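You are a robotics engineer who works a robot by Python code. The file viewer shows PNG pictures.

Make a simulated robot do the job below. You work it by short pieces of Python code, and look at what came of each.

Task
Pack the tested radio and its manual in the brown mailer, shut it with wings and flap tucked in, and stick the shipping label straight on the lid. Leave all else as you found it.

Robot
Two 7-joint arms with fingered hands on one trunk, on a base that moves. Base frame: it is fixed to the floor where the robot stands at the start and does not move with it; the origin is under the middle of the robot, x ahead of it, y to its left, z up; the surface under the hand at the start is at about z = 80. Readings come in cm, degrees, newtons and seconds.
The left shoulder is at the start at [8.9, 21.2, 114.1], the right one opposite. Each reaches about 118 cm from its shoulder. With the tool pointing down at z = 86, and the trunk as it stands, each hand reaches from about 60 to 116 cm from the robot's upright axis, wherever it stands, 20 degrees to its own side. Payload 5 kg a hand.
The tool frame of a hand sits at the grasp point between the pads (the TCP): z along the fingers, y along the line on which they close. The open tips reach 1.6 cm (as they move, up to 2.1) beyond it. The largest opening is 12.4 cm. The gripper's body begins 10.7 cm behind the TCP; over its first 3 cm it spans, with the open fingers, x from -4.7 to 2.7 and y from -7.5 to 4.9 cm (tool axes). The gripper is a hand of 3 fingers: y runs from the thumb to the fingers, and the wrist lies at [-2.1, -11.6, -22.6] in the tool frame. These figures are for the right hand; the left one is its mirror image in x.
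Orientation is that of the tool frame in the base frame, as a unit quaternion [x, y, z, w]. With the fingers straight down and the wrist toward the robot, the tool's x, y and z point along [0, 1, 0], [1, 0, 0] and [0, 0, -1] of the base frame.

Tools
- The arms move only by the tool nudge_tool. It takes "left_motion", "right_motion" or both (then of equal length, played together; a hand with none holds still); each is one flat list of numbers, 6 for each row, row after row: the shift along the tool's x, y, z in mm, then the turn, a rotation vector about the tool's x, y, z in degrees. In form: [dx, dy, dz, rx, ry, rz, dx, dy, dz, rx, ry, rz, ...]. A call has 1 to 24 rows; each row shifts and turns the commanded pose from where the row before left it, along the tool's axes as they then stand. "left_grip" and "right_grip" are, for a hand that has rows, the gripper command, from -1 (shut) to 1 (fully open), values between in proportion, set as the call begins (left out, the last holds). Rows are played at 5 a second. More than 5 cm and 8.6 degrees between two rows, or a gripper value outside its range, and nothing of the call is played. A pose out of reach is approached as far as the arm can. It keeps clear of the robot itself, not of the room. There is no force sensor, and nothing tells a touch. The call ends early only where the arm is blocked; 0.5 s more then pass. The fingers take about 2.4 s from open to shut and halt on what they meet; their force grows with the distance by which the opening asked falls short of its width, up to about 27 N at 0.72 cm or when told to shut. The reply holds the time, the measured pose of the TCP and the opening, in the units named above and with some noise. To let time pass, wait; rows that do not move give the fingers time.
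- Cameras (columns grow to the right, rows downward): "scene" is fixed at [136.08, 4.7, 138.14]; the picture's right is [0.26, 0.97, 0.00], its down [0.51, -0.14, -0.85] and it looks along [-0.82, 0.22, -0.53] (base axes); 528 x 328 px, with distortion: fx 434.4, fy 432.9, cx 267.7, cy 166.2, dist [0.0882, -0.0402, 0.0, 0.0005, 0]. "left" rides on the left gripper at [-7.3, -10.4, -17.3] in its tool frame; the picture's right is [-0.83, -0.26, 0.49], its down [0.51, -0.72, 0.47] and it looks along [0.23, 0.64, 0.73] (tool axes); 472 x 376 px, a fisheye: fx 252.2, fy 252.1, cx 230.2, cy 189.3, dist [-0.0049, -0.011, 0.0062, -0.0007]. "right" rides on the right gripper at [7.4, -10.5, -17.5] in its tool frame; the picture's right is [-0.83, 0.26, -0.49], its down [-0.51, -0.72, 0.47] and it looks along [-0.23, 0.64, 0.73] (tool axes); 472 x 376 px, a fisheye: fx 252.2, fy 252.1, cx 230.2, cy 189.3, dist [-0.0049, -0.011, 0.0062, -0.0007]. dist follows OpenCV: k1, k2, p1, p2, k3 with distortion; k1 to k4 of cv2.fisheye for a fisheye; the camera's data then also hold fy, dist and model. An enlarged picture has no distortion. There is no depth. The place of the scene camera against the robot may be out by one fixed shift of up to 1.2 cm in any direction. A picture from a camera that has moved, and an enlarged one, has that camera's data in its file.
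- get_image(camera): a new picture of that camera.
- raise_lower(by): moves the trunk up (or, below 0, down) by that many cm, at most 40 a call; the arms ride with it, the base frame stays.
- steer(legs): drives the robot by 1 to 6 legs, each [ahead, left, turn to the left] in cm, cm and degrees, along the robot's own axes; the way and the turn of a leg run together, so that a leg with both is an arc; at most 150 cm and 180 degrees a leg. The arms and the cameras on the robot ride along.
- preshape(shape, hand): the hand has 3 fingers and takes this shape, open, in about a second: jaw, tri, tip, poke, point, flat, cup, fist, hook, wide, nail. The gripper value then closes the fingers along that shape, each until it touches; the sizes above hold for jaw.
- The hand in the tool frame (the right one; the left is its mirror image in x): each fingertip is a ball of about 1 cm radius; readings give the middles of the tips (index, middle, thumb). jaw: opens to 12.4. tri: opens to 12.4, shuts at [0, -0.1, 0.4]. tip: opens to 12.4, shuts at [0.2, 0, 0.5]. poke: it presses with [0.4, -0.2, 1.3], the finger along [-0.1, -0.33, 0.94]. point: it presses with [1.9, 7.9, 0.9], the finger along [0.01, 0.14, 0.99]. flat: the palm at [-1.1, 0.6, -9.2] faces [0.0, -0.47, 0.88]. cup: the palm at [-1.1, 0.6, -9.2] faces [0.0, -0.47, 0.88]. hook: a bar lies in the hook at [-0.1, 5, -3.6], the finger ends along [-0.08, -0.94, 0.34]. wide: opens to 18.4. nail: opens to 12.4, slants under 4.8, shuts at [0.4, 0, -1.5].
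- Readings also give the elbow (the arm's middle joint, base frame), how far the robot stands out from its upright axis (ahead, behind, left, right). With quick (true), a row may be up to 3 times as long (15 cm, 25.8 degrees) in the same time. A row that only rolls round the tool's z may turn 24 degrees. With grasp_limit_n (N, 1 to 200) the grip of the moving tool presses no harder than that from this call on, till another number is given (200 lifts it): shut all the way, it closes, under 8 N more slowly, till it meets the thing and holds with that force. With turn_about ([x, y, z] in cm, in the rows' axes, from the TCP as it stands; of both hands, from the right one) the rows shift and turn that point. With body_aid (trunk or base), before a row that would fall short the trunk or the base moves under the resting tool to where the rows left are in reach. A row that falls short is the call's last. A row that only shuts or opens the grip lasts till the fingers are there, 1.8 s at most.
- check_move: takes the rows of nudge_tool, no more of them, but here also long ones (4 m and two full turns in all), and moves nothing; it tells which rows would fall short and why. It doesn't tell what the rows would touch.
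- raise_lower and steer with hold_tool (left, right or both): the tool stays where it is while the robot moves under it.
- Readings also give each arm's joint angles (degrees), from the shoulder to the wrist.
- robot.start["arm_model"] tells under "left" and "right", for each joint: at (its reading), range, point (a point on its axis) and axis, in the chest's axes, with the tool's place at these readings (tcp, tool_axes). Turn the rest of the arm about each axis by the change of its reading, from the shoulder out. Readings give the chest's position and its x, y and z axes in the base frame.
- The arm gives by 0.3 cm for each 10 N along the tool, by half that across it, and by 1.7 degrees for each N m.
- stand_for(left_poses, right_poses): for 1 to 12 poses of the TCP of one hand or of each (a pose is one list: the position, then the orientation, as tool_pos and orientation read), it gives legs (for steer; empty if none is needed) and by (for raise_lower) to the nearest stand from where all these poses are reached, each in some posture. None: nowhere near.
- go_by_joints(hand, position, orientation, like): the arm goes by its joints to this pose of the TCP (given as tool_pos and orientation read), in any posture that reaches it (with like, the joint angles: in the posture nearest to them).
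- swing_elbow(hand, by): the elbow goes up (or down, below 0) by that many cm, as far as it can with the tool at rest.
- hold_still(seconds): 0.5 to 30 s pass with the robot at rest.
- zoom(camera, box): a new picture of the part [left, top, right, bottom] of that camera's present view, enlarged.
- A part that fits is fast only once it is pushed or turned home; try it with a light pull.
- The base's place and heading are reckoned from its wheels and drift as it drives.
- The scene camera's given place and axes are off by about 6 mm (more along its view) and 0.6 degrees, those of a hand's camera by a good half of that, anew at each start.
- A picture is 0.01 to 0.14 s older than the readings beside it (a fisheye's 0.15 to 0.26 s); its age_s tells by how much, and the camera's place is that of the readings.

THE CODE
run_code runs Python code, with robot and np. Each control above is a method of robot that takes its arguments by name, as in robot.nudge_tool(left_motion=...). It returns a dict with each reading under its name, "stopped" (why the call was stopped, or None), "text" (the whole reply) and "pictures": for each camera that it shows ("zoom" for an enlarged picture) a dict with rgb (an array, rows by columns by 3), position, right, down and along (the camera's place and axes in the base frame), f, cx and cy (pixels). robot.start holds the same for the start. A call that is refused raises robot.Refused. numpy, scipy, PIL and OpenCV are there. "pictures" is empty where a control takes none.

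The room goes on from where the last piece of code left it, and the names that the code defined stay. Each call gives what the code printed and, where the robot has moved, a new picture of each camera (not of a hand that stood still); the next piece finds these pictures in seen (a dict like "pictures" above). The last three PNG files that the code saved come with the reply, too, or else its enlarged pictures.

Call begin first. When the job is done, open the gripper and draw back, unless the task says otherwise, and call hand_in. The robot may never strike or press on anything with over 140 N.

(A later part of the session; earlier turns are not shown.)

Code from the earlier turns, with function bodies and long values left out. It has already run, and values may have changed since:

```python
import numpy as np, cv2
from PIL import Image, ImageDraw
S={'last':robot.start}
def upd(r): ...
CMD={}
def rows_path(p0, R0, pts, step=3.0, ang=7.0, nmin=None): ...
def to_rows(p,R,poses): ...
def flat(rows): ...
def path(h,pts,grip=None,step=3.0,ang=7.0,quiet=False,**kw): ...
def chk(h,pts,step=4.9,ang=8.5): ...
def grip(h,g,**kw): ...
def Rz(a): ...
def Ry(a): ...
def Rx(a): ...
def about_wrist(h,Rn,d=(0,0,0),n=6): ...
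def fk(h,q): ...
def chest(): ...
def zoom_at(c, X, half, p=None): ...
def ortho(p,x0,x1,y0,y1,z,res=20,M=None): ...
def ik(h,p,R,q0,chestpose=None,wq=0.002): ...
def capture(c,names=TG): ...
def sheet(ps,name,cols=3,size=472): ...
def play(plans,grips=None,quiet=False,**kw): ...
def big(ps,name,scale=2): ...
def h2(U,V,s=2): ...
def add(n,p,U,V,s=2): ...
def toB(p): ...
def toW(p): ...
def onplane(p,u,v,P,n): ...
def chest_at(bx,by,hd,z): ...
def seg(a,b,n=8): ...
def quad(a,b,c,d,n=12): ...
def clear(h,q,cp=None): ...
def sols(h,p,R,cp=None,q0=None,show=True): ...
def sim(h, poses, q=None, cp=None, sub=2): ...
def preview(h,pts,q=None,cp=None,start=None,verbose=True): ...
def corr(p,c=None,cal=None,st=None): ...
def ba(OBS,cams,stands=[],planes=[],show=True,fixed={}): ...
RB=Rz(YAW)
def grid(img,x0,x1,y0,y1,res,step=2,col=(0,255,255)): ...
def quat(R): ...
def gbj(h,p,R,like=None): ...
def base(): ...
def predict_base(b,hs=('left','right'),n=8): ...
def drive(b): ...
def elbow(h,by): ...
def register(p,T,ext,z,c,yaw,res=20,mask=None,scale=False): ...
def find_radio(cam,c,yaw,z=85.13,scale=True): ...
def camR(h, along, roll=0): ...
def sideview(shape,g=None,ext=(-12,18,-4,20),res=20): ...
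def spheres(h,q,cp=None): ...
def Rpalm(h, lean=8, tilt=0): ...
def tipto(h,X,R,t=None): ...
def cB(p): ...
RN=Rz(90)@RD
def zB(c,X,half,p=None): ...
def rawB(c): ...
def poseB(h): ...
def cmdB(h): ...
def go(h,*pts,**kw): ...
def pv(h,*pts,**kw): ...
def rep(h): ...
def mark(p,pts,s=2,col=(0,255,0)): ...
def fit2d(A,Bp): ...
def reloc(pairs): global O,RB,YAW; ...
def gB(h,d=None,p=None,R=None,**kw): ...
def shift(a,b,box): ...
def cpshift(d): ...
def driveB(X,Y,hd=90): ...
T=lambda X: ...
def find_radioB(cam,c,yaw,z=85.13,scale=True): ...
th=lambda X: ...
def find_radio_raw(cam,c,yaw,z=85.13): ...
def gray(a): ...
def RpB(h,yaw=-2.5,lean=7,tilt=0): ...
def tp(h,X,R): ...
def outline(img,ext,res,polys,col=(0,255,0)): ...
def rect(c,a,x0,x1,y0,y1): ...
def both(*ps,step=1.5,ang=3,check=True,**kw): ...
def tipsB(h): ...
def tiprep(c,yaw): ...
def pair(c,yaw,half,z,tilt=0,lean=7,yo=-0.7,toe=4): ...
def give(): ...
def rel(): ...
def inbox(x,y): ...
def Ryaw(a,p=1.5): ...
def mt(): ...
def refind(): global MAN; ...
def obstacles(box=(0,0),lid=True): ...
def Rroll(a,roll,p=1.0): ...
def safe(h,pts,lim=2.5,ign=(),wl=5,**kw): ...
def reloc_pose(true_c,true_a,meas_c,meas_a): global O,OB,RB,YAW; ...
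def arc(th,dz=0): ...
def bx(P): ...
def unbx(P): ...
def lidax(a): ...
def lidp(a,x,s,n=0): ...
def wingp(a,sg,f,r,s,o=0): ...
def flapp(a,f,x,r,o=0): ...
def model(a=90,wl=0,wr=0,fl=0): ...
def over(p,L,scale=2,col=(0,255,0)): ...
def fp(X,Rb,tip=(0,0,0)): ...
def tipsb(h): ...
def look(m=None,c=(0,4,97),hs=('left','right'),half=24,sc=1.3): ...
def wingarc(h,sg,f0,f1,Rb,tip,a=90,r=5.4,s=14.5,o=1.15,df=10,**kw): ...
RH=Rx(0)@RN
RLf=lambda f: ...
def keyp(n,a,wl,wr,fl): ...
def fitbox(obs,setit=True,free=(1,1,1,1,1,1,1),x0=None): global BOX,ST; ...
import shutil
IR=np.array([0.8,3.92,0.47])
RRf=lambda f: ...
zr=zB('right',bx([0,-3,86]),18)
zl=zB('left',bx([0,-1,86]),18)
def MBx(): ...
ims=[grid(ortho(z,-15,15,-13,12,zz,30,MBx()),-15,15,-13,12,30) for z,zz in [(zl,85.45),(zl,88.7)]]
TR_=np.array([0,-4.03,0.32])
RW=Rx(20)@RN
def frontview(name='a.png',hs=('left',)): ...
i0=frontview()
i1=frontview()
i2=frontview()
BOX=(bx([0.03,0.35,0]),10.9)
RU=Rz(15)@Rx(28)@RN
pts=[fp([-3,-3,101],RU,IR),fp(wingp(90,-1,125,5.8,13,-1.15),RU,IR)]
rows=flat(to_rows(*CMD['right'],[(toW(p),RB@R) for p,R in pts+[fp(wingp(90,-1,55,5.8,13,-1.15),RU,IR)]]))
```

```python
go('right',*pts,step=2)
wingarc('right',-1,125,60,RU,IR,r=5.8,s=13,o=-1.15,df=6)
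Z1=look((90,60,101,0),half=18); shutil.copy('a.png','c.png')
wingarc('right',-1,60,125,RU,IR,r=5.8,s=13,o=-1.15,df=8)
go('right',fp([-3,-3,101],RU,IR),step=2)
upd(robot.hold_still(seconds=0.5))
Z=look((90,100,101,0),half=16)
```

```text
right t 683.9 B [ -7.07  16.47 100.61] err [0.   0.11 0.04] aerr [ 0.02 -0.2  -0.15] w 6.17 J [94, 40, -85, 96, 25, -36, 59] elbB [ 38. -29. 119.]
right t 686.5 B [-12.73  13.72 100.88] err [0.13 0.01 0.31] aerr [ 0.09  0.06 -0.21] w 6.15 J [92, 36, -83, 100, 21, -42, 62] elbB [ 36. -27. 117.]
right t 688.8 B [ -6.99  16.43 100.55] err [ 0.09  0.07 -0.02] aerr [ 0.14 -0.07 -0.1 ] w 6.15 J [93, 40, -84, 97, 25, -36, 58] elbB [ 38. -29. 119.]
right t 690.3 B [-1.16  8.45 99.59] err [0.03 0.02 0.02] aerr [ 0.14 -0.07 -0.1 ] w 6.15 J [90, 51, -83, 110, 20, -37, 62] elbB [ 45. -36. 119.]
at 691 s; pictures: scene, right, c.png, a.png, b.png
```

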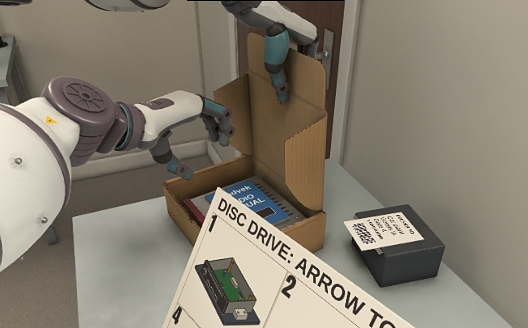

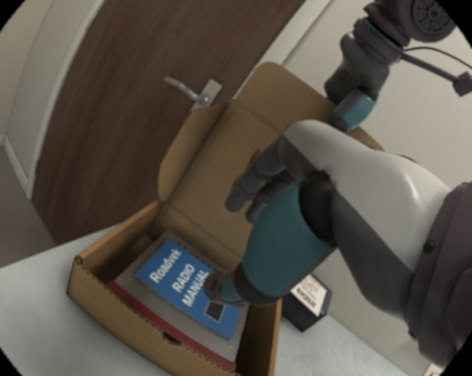

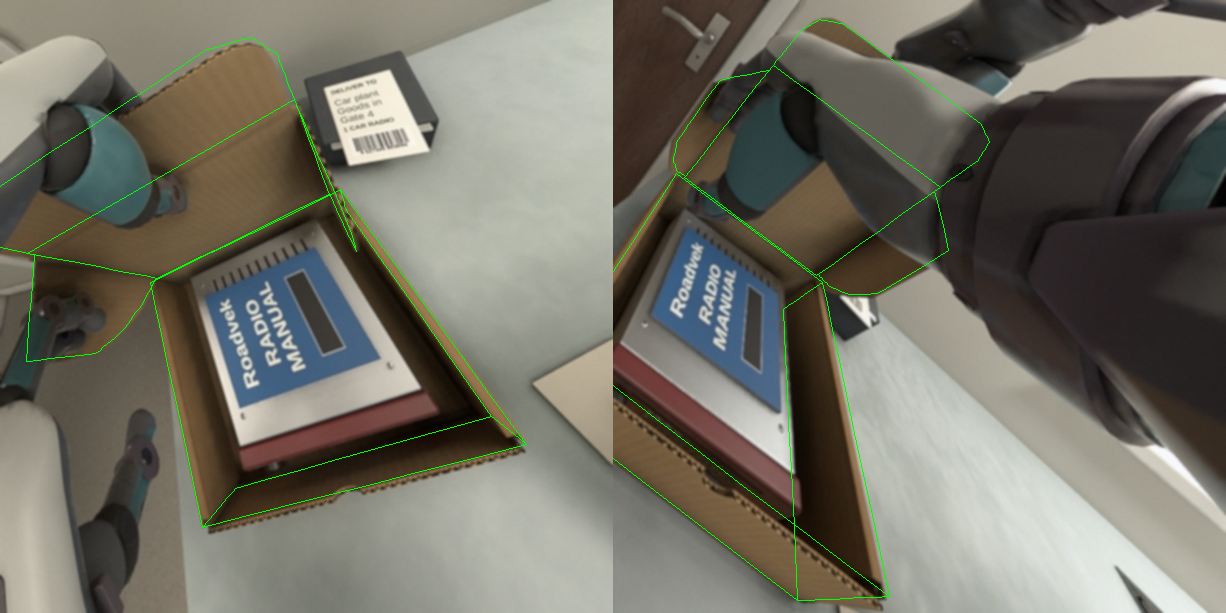

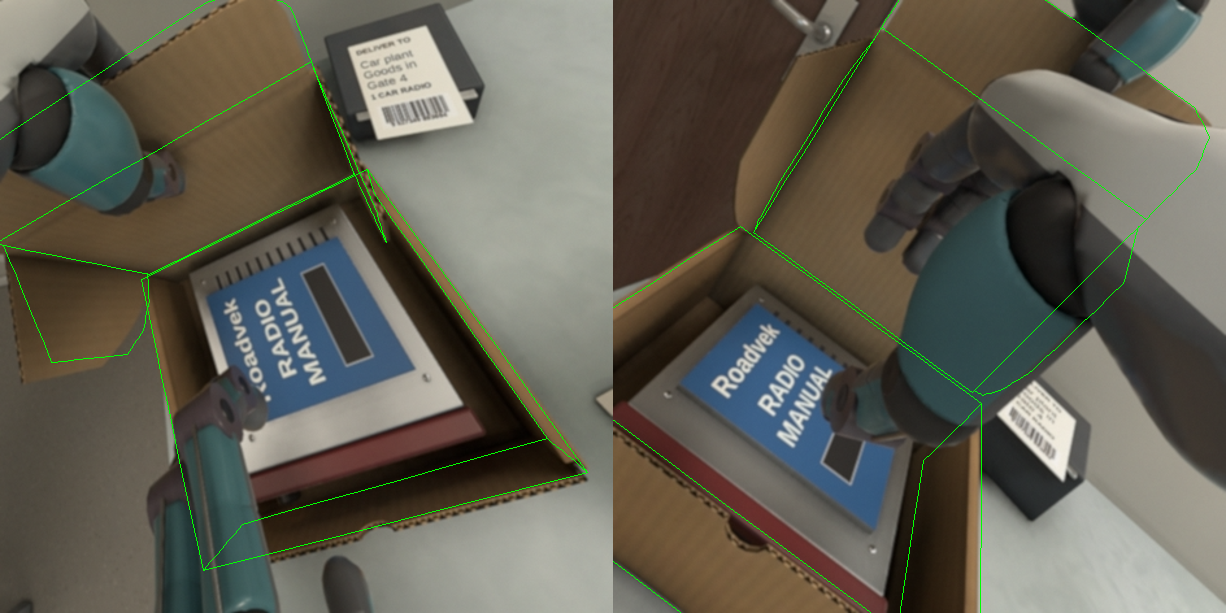

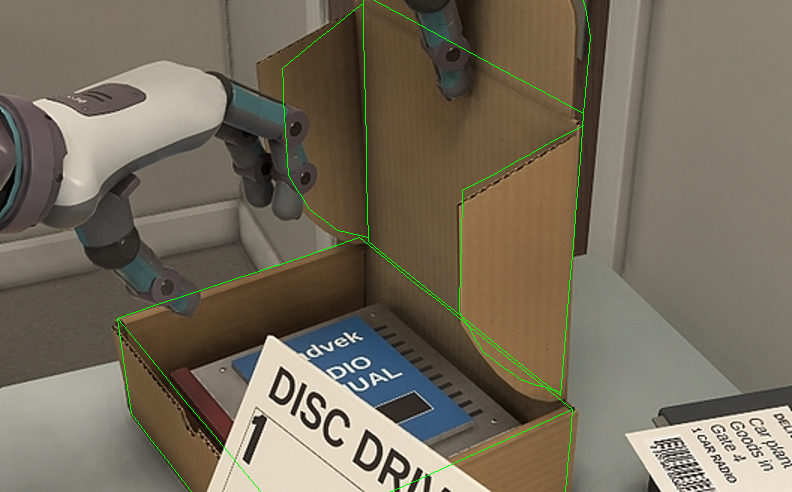

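```python
MR=np.array([-1.5,4.08,0.44]); RU0=Rz(0)@Rx(25)@RN
pts=[fp([-8,-1.5,103],RU0,MR),fp([-15.8,-0.5,103],RU0,MR),fp(wingp(90,-1,60,5.8,14,1.15),RU0,MR)]
rows=flat(to_rows(*CMD['right'],[(toW(p),RB@R) for p,R in pts+[fp(wingp(90,-1,145,5.8,14,1.15),RU0,MR)]]))
print(robot.check_move(right_motion=rows)['text'])
go('right',*pts,step=2)
wingarc('right',-1,60,143,RU0,MR,r=5.8,s=14,o=1.15,df=6)
Z1=look((90,143,101,0),half=18); shutil.copy('a.png','c.png'); print(tipsb('right'))
wingarc('right',-1,143,70,RU0,MR,r=5.8,s=14,o=1.15,df=8)
go('right',fp([-14.5,-1.5,103],RU0,MR),fp([-5,-3,103],RU0,MR),step=2)
Z=look((90,95,101,0),half=16)
```

```text
every row is in reach
right fingertips at the last pose, as now bent (base frame): [[59.8, 18.6, 103.0], [62.1, 19.5, 103.0], [63.1, 11.9, 99.6]]
right t 693.8 B [-18.    13.51 101.83] err [0.09 0.18 0.16] aerr [-0.14  0.02 -0.03] w 6.15 J [92, 26, -81, 99, 16, -65, 72] elbB [ 28. -24. 116.]
right t 697.1 B [-10.74  14.67 101.71] err [-0.33 -0.18  0.04] aerr [ 0.61 -0.33  1.08] w 5.99 J [92, 34, -80, 101, 18, -59, 69] elbB [ 34. -27. 117.]
[[-10.49   5.38 102.94]
 [ -8.16   4.98 102.97]
 [ -9.38  -2.    99.55]]
right t 700.2 B [-16.99  12.95 101.79] err [0.17 0.06 0.12] aerr [-0.03  0.05 -0.14] w 6.21 J [91, 28, -81, 100, 16, -65, 72] elbB [ 30. -24. 116.]
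right t 702.4 B [ -6.31   6.92 101.81] err [-0.1   0.01  0.14] aerr [ 0.08  0.27 -0.1 ] w 6.21 J [89, 42, -80, 114, 16, -64, 72] elbB [ 40. -31. 116.]
at 702 s; pictures: scene, right, left, c.png, a.png, b.png
```

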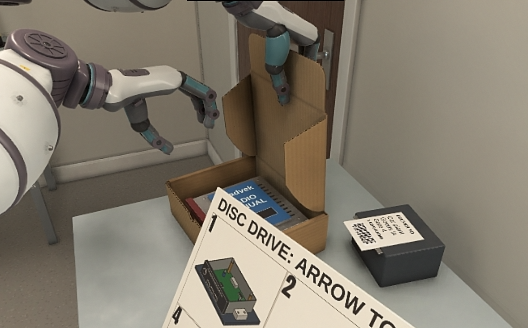

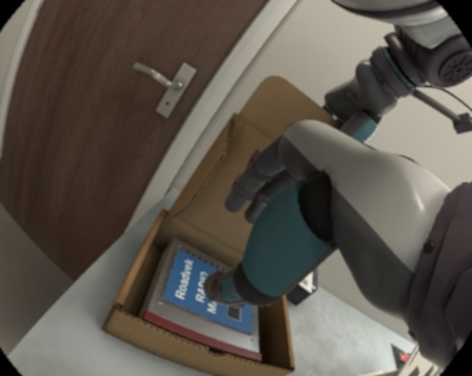

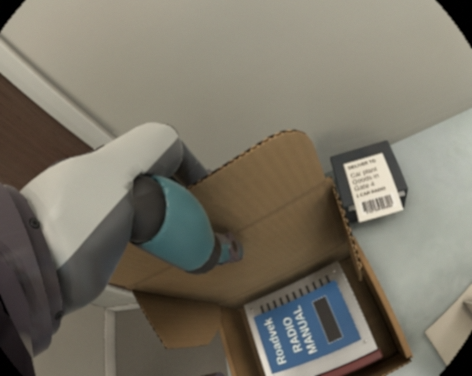

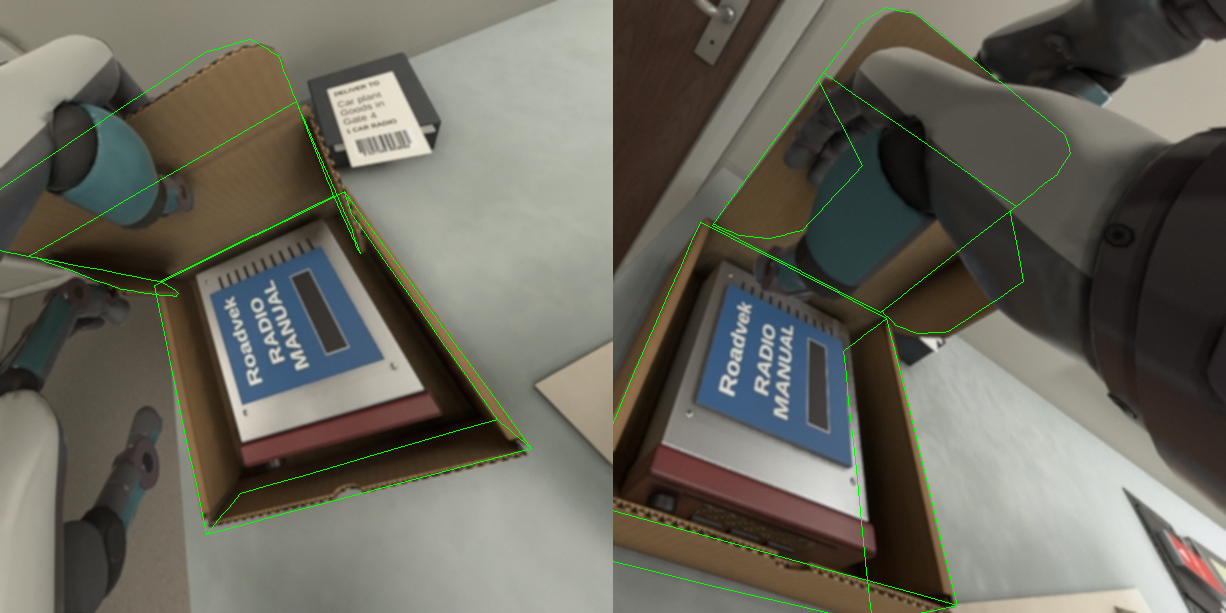

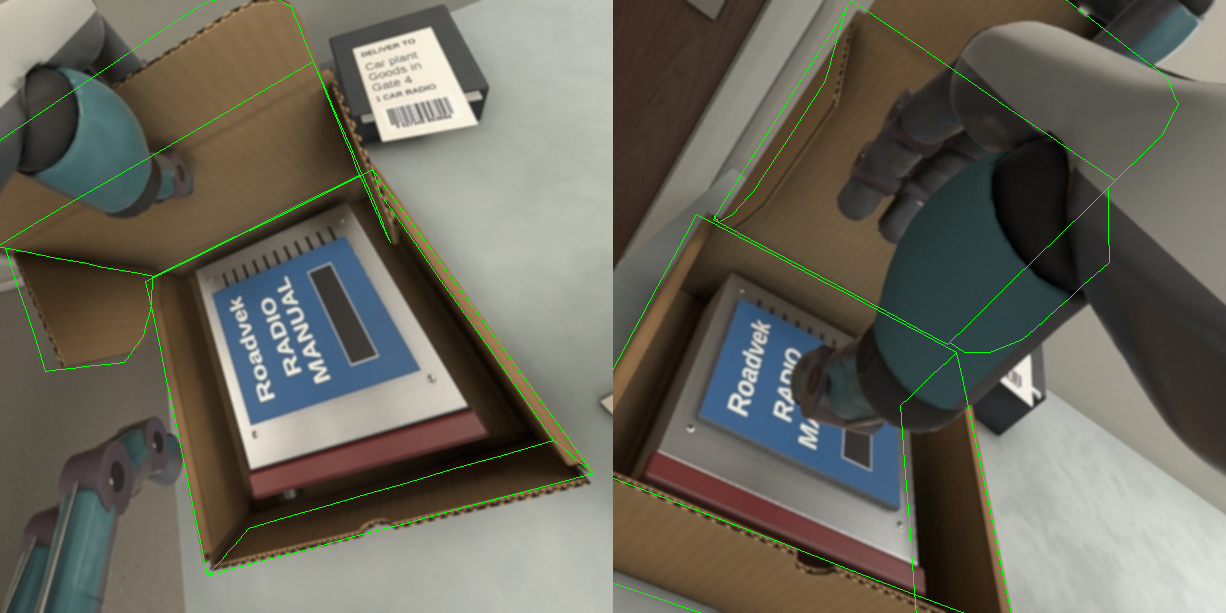

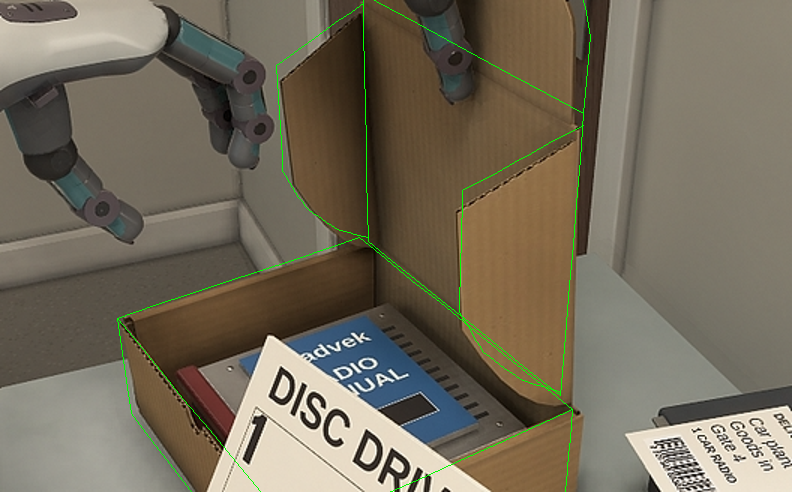

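```python
go('right',fp([8,-8,108],Rz(10)@Rx(20)@RN),step=2.5)
gB('left',d=[0,0,0.5],quiet=True)
r=grip('left',-0.4,grasp_limit_n=200)
go('left',fp([0,10.2,114.6],RH),step=2)
go('right',fp([22,2,115],Rz(25)@Rx(15)@RN),step=2.5)
Z=look((90,101,101,0),half=22)
big([Z['left'],Z['right']],'c.png',1.9)
```

```text
right t 704.3 B [  8.31   8.67 108.18] err [0.08 0.11 0.18] aerr [ 0.08  0.25 -0.3 ] w 6.21 J [99, 58, -81, 110, 46, -44, 47] elbB [ 49. -39. 125.]
left width 3.82 [[-0.88, 2.85, 0.54], [1.62, 2.81, 0.37], [0.03, -2.86, 0.35]]
left t 707.9 B [ -3.09  24.61 114.7 ] err [-0.03 -0.31  0.1 ] aerr [ 0.23  0.   -0.39] w 3.81 J [108, 6, -73, 58, 46, -83, 59] elbB [-34. -18. 129.]
right t 710.4 B [ 20.2   21.13 114.89] err [ 0.11  0.1  -0.11] aerr [ 0.14 -0.01 -0.19] w 6.21 J [106, 51, -78, 75, 99, -47, -18] elbB [ 45. -34. 129.]
at 710 s; pictures: scene, right, left, a.png, b.png, c.png
```

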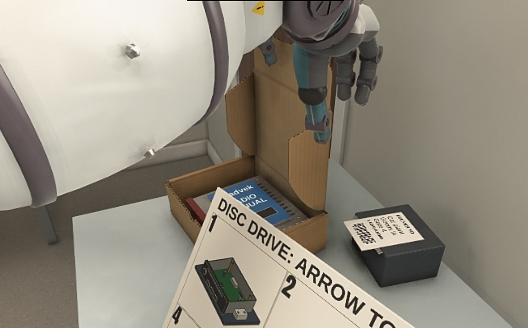

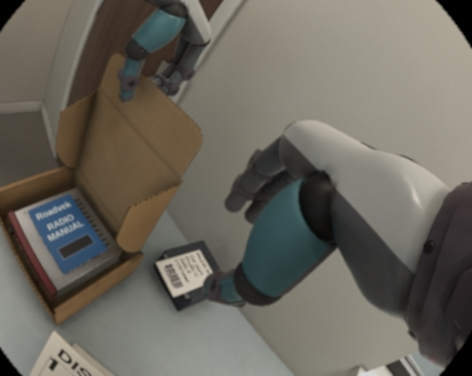

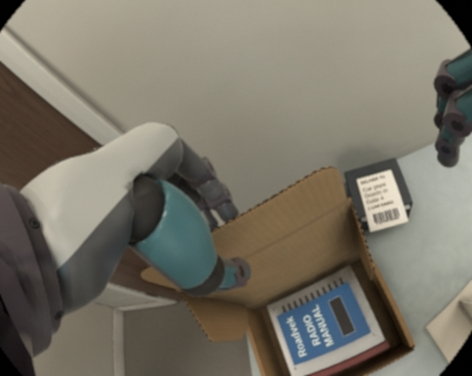

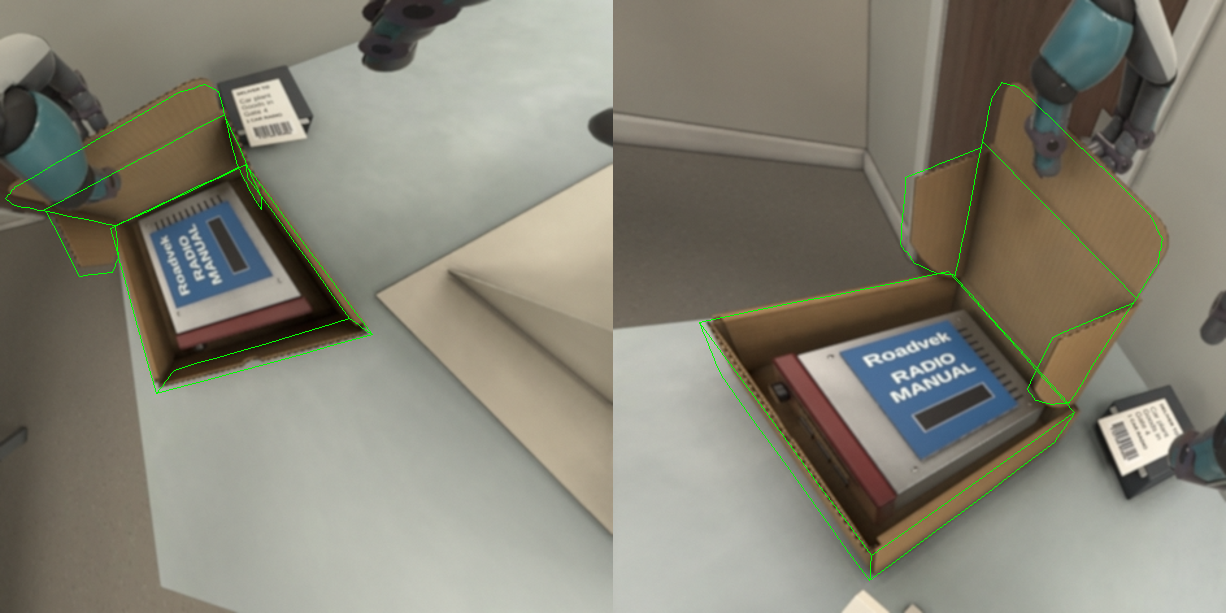

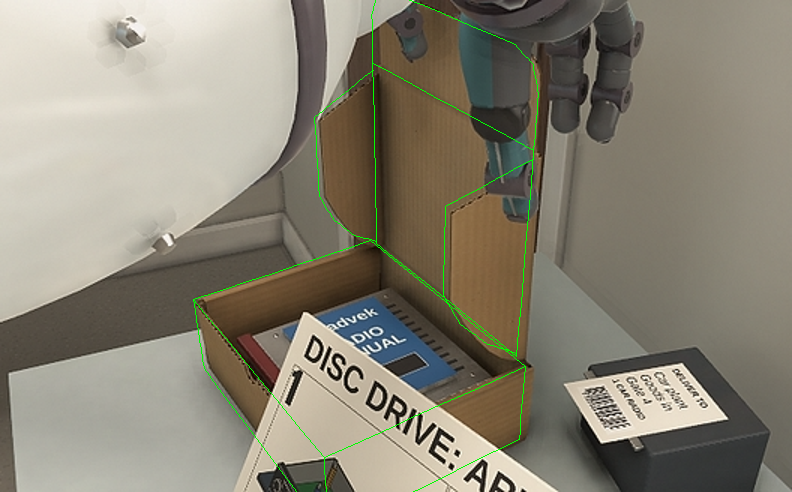

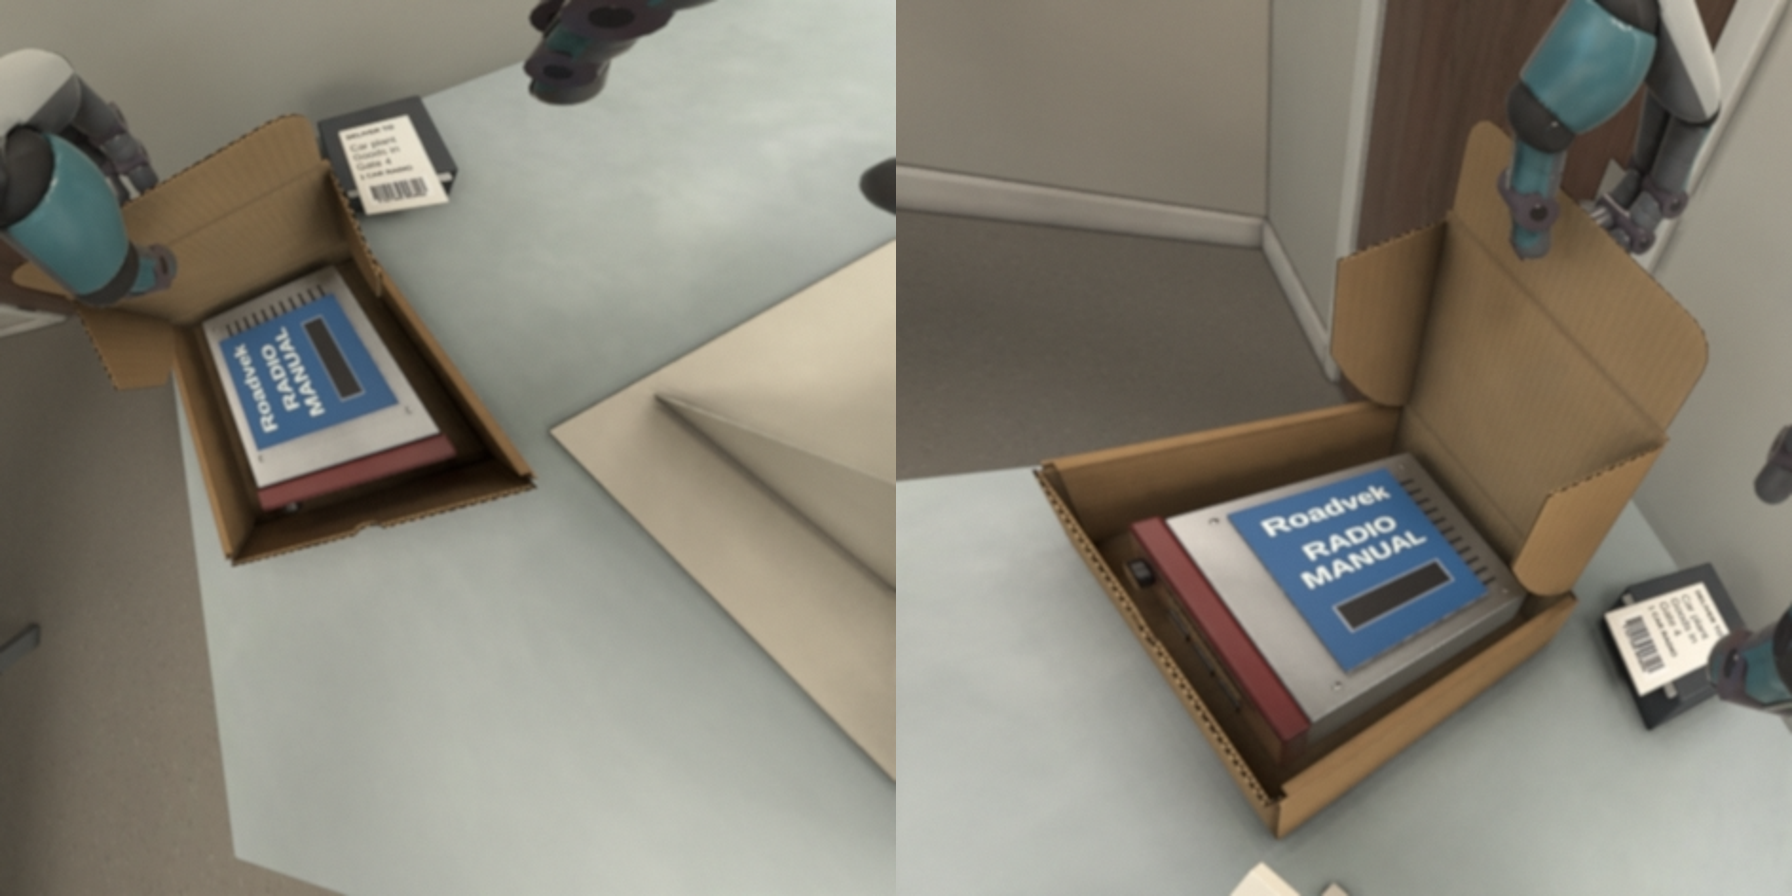

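```python
fitbox([(Z['left'],1.9,dict(FR=(531,473),FL=(226,554),WL=(113,386),CR=(325,160))),
        (Z['right'],1.9,dict(FL=(149,463),FR=(387,799),BR=(681,597),WL=(441,260),WL2=(437,354),WR=(655,492),WR2=(618,570),CL=(555,212),FRb=(385,837)))])
PIN=np.array([0,0,0.45])
def flappose(a,f,pitch,x=0,r=5.7): return fp(flapp(a,f,x,r),Rx(pitch)@RN,PIN)
FPATH=[(90,0,0),(80,8,12),(82,20,20),(88,35,28),(94,50,35),(100,65,42),(105,80,50),(110,95,58),(112,106,63)]
pv('left',*[flappose(*t) for t in FPATH])
for t in FPATH: print(t,flapp(t[0],t[1],0,5.7).round(1),t[1]-(t[0]-90))
rows=flat(to_rows(*CMD['left'],[(toW(p),RB@R) for p,R in [flappose(*t) for t in FPATH]]))
print(robot.check_move(left_motion=rows)['text'])
```

```text
fit [ -1.28  15.55  10.26  90.48 100.87  97.85   0.  ] res [-0.   0.3 -0.5  0.5  0.1  0.3 -0.1 -0.1  0.7  0.   0.7 -0.2 -0.1  0.3
  0.4 -0.1 -0.2  0.1  0.1  0.1 -0.  -0.1 -0.  -0.3  0.   0.3]
end q [ 97.  12. -98.  75. -24. -79. 106.] elb [ 39. -23. 119.] maxerr 0.03 {'sign': (8.4, 'cam'), 'handle': (43.5, 'hand'), 'sill': (64.3, 'cam'), 'fixture': (60.4, 'cam'), 'wall': (21.1, 'hand'), 'table': (21.5, 'fore')}
(90, 0, 0) [  0.   10.  114.4] 0
(80, 8, 12) [  0.    4.8 113.8] 18
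(82, 20, 20) [  0.    4.6 113.5] 28
(88, 35, 28) [  0.    5.9 113.2] 37
(94, 50, 35) [  0.    7.3 112.6] 46
(100, 65, 42) [  0.    8.8 111.7] 55
(105, 80, 50) [  0.    9.9 110.4] 65
(110, 95, 58) [  0.   11.2 109. ] 75
(112, 106, 63) [  0.   11.7 107.9] 84
every row is in reach
left fingertips at the last pose, as now bent (base frame): [[67.2, 29.5, 110.4], [65.0, 28.7, 110.5], [67.4, 26.6, 105.4]]
at 710 s; pictures: scene
```

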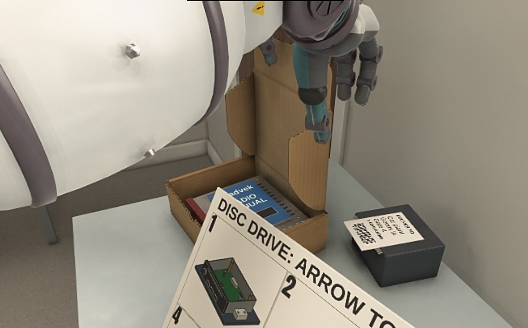

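```python
go('left',flappose(90.5,0,0,x=-1),step=1)
r=grip('left',-1,grasp_limit_n=12)
FP1=[(83,1,12),(76,3,24),(77,20,32),(84,35,37),(92,50,42)]
go('left',*[flappose(*t,x=-1) for t in FP1],step=0.8,ang=3)
print(tipsb('left'))
Z=look((92,101,98,50),half=22,c=(0,6,102))
```

```text
left t 711.3 B [ -4.19  25.42 114.9 ] err [-0.11 -0.01  0.05] aerr [ 0.23  0.23 -0.22] w 3.81 J [108, 7, -73, 57, 46, -82, 57] elbB [-34. -18. 129.]
left width 0.09 [[-0.78, 0.68, 0.47], [1.5, 0.8, 0.33], [0.0, -1.21, 0.27]]
left t 717.7 B [ -3.31  20.96 113.81] err [ 0.05 -0.47  0.97] aerr [ 0.45  0.14 -0.05] w 0.04 J [103, 17, -89, 89, 3, -83, 90] elbB [-42. -19. 124.]
[[ -0.28   6.71 114.05]
 [ -2.54   6.61 114.05]
 [ -1.05   5.22 112.97]]
at 718 s; pictures: scene, left, a.png, b.png
```

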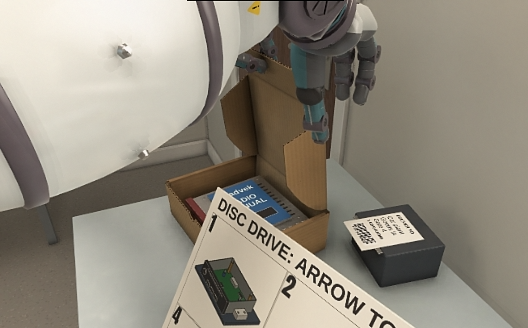

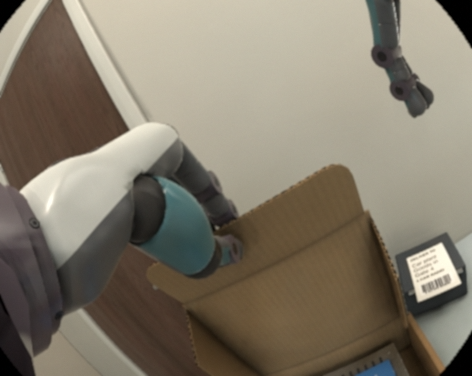

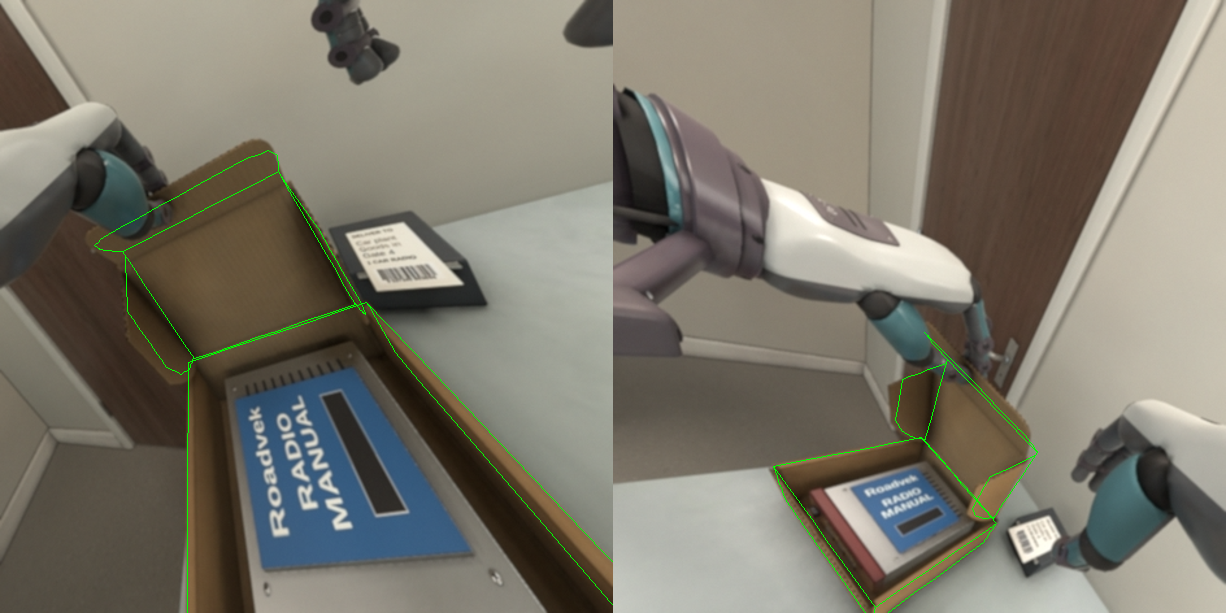

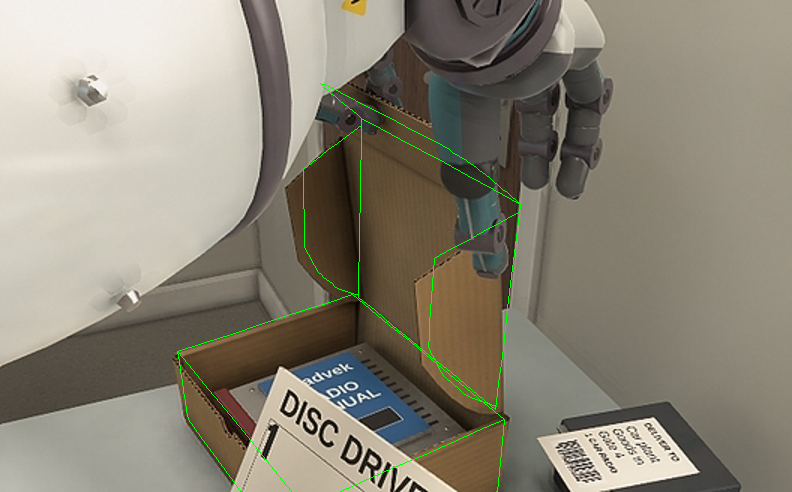

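```python
r=grip('left',-1,grasp_limit_n=20)
go('left',flappose(96,60,48,x=-1),step=0.4,ang=2)
go('left',flappose(102,75,54,x=-1),step=0.4,ang=2)
print(tipsb('left'))
Z=look((102,101,98,75),half=16,c=(0,8,104))
```

```text
left width 0.03 [[-0.89, 0.73, 0.51], [1.44, 0.89, 0.36], [0.02, -0.91, 0.31]]
left t 719.4 B [ -3.53  22.03 112.71] err [ 0.   -0.34  0.47] aerr [ 0.35 -0.12 -0.01] w 0.0 J [102, 16, -91, 88, -4, -82, 94] elbB [-42. -19. 123.]
left t 720.8 B [ -3.86  23.54 111.62] err [-0.06 -0.35  0.5 ] aerr [ 0.43 -0.24 -0.23] w 0.0 J [101, 16, -94, 85, -12, -81, 98] elbB [-42. -19. 122.]
[[ -0.09   9.16 111.89]
 [ -2.59   9.06 111.95]
 [ -1.1    7.94 110.59]]
at 721 s; pictures: scene, left, a.png, b.png
```

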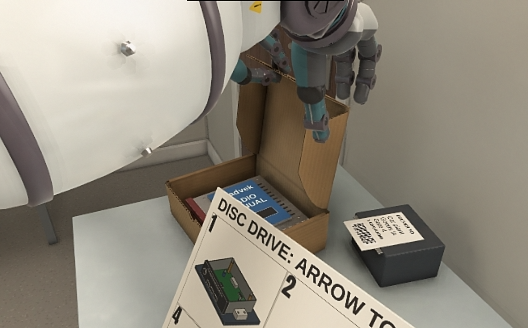

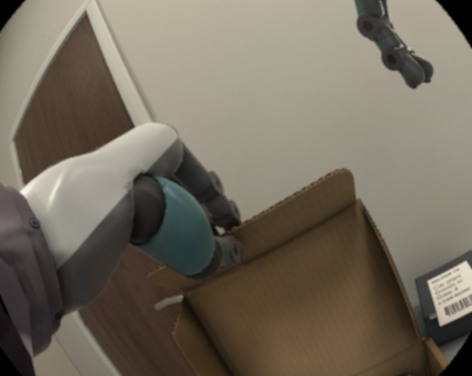

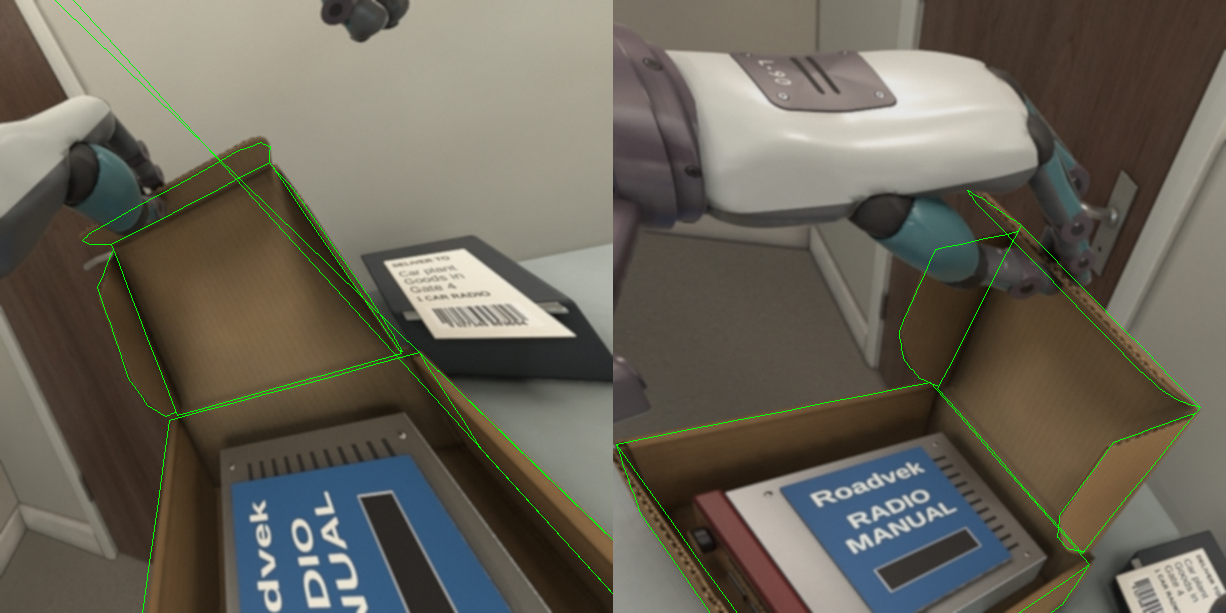

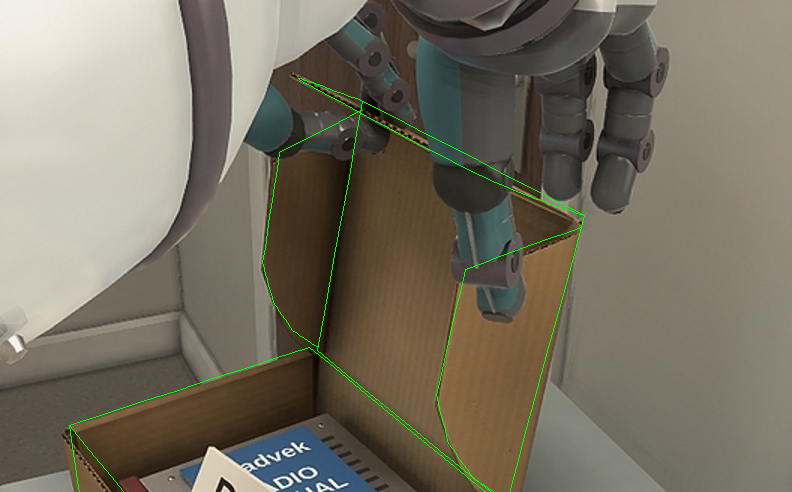

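```python
go('left',flappose(108,92,60,x=-1),flappose(113,110,66,x=-1),step=0.5,ang=2)
print(tipsb('left'))
Z1=look((113,101,98,105),half=16,c=(0,8,104)); shutil.copy('a.png','c.png')
go('left',flappose(106,90,58,x=-1),flappose(97,68,54,x=-1),step=0.6,ang=2.5)
Z=look((97,101,98,68),half=16,c=(0,8,104))
```

```text
left t 723.2 B [ -4.28  26.53 108.17] err [ 0.05 -0.25  0.55] aerr [ 0.66 -0.02  0.09] w 0.06 J [97, 13, -99, 75, -28, -80, 108] elbB [-39. -20. 118.]
[[ -0.02  11.89 108.49]
 [ -2.51  11.93 108.71]
 [ -0.99  11.12 106.9 ]]
left t 725.9 B [ -3.46  22.2  111.63] err [ 0.06 -0.12  0.05] aerr [ 0.42  0.17 -0.02] w 0.0 J [101, 16, -94, 87, -12, -83, 98] elbB [-42. -19. 122.]
at 726 s; pictures: scene, left, c.png, a.png, b.png
```

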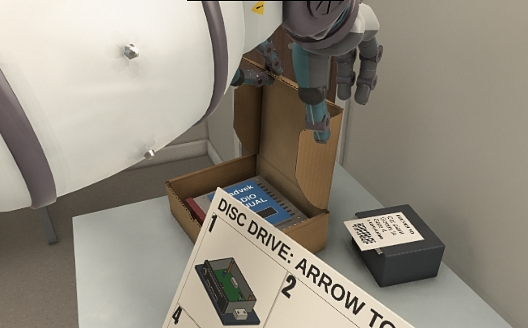

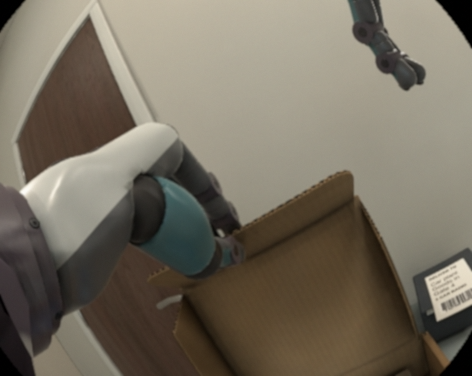

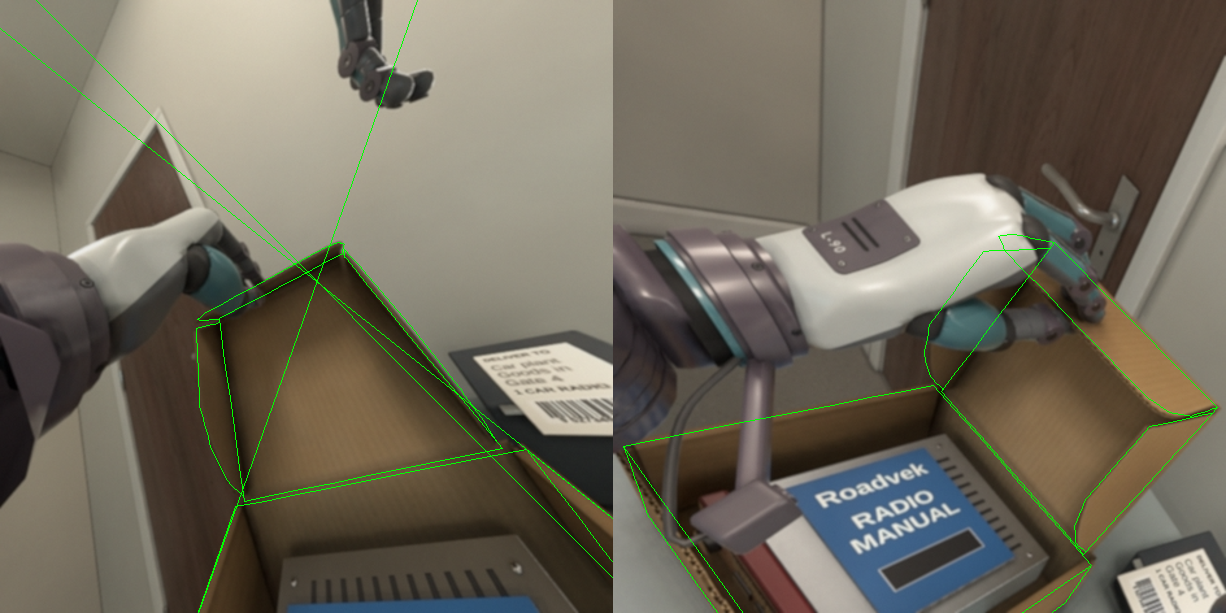

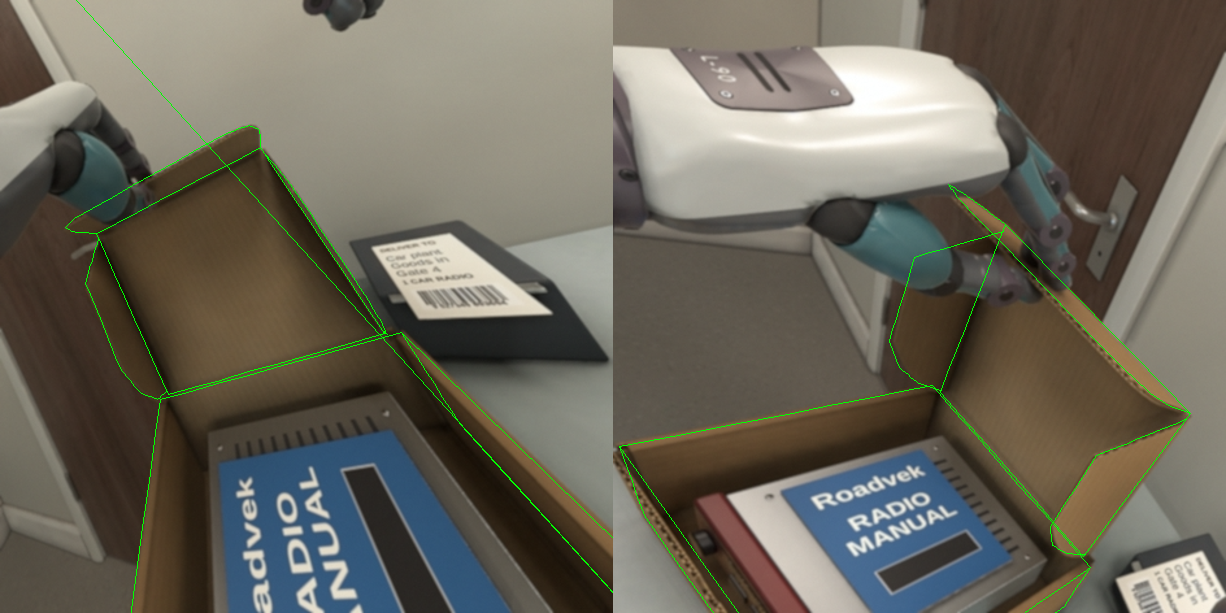

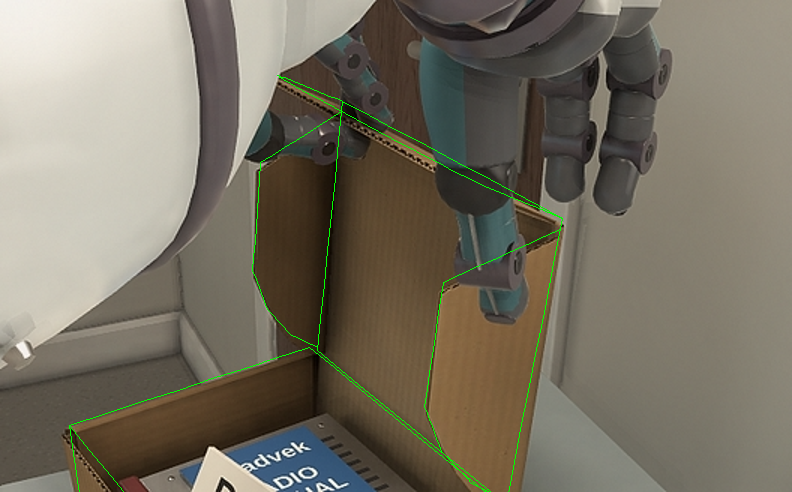

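```python
go('left',flappose(93,68,54,x=-1),step=0.8)
r=grip('left',-0.45,grasp_limit_n=200)
p,R=cmdB('left'); gB('left',p=p-R[:,2]*6,step=1.5)
go('left',fp([-20,-6,116],Rz(-25)@Rx(30)@RN),fp([-27,-4,108],Rz(-55)@Rx(20)@RN),step=2.5)
go('right',fp([10,0,121],RH),grip=1.0)
print(S['last']['right_fingertips'])
Z=look((92,101,98,68),half=20,c=(0,4,98))
```

```text
left t 726.7 B [ -3.29  20.63 111.47] err [-0.04 -0.15  0.12] aerr [ 0.58  0.17 -0.02] w 0.0 J [100, 16, -94, 90, -12, -85, 97] elbB [-42. -20. 121.]
left width 3.27 [[-0.92, 2.64, 0.55], [1.44, 2.7, 0.48], [0.12, -2.82, 0.38]]
left t 729.5 B [ -2.4   15.95 114.89] err [-0.02 -0.06  0.02] aerr [ 0.42  0.17 -0.02] w 3.29 J [102, 17, -93, 98, -10, -92, 95] elbB [-43. -19. 123.]
left t 732.8 B [-27.33   6.69 108.08] err [-0.19 -0.12  0.08] aerr [ 0.2   0.15 -0.14] w 3.29 J [120, 58, -108, 105, 88, -22, 5] elbB [-71. -37. 134.]
right t 734.3 B [  8.66  17.15 120.91] err [ 0.1  -0.18 -0.09] aerr [-0.   -0.    0.14] w 11.88 J [122, 42, -90, 84, 77, -66, 35] elbB [ 39. -28. 137.]
[[0.89, 6.98, 0.42], [-1.52, 7.23, 0.46], [-0.05, -7.21, 0.18]]
at 734 s; pictures: scene, right, left, a.png, b.png
```

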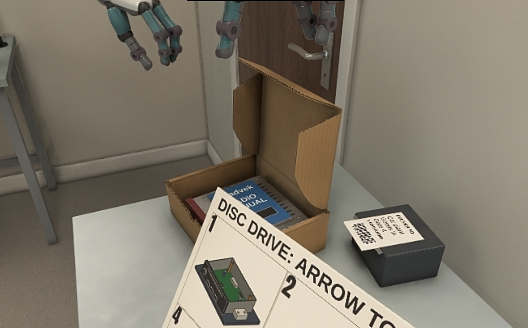

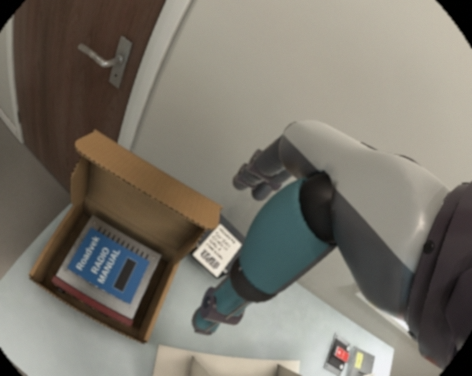

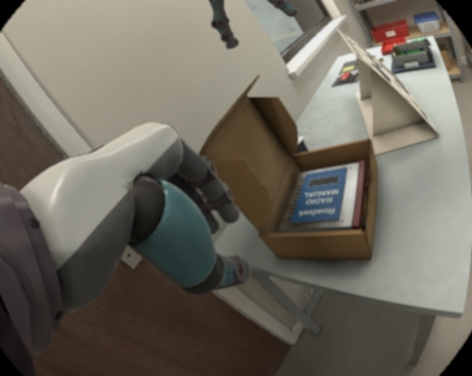

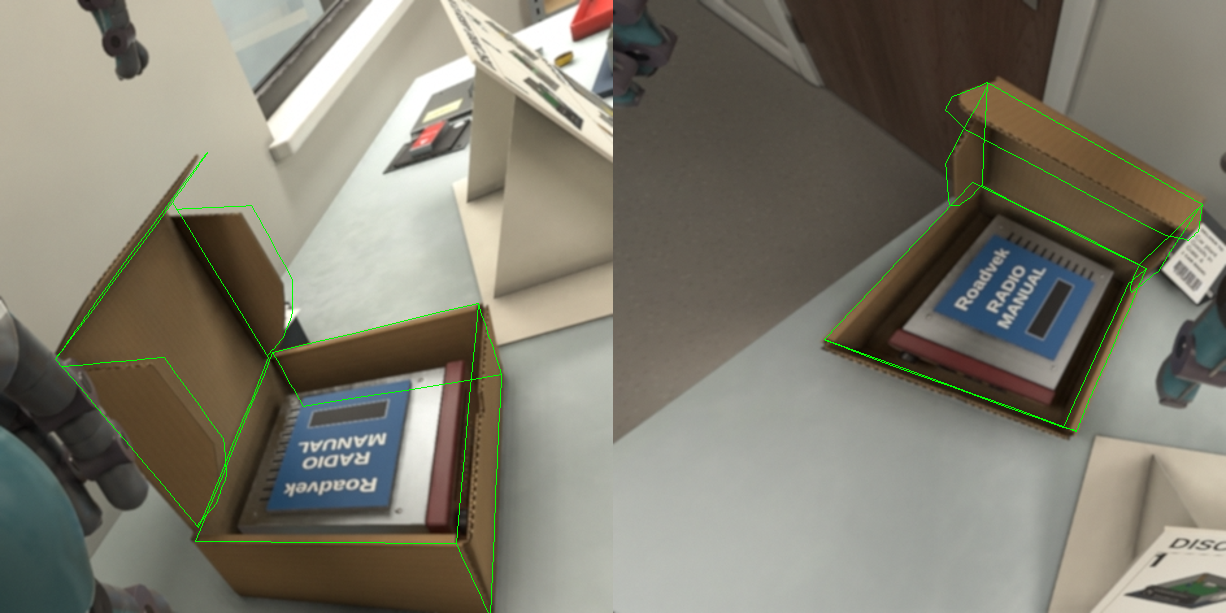

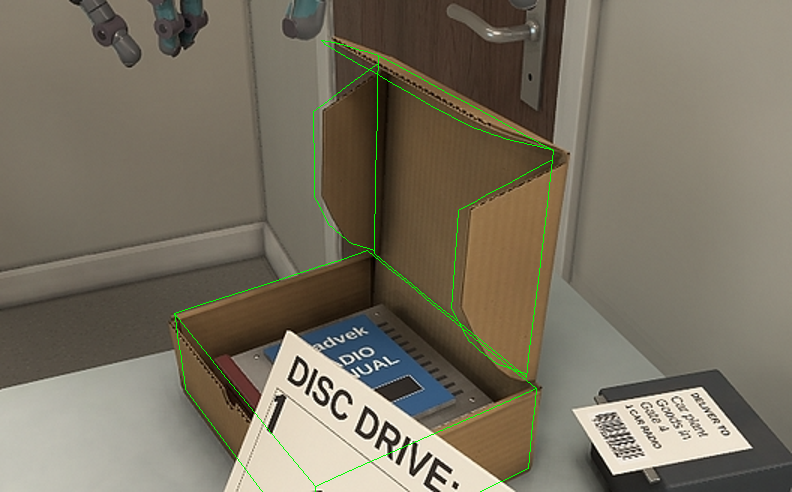

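```python
FO=np.array([-0.3,7.1,0.44]); XC=-2.0
def lidpose(a,s,pitch,tip,n=-1.15): return fp(lidp(a,XC,s,n),Rx(pitch)@RN,tip)
go('right',fp([XC,14.8,119],RH,FO),fp([XC,14.6,106.2],RH,FO),step=2)
go('right',*[lidpose(a,17.3,0,FO) for a in np.arange(97,41,-5)],step=1.2)
print(tipsb('right'))
Z=look((42,101,98,68),half=19,c=(0,0,93))
```

```text
right t 737.8 B [ -4.72  22.71 106.82] err [0.16 0.19 0.18] aerr [0.   0.   0.03] w 11.88 J [112, 27, -94, 73, 68, -58, 43] elbB [ 29. -22. 131.]
right t 743.0 B [ -1.89   6.07 101.99] err [ 0.02 -0.03  0.12] aerr [ 0.11  0.12 -0.09] w 11.84 J [110, 42, -97, 105, 55, -63, 63] elbB [ 40. -28. 130.]
[[ -3.08  -2.25 101.61]
 [ -0.76  -1.99 101.54]
 [ -2.31 -16.53 101.73]]
at 743 s; pictures: scene, right, a.png, b.png
```

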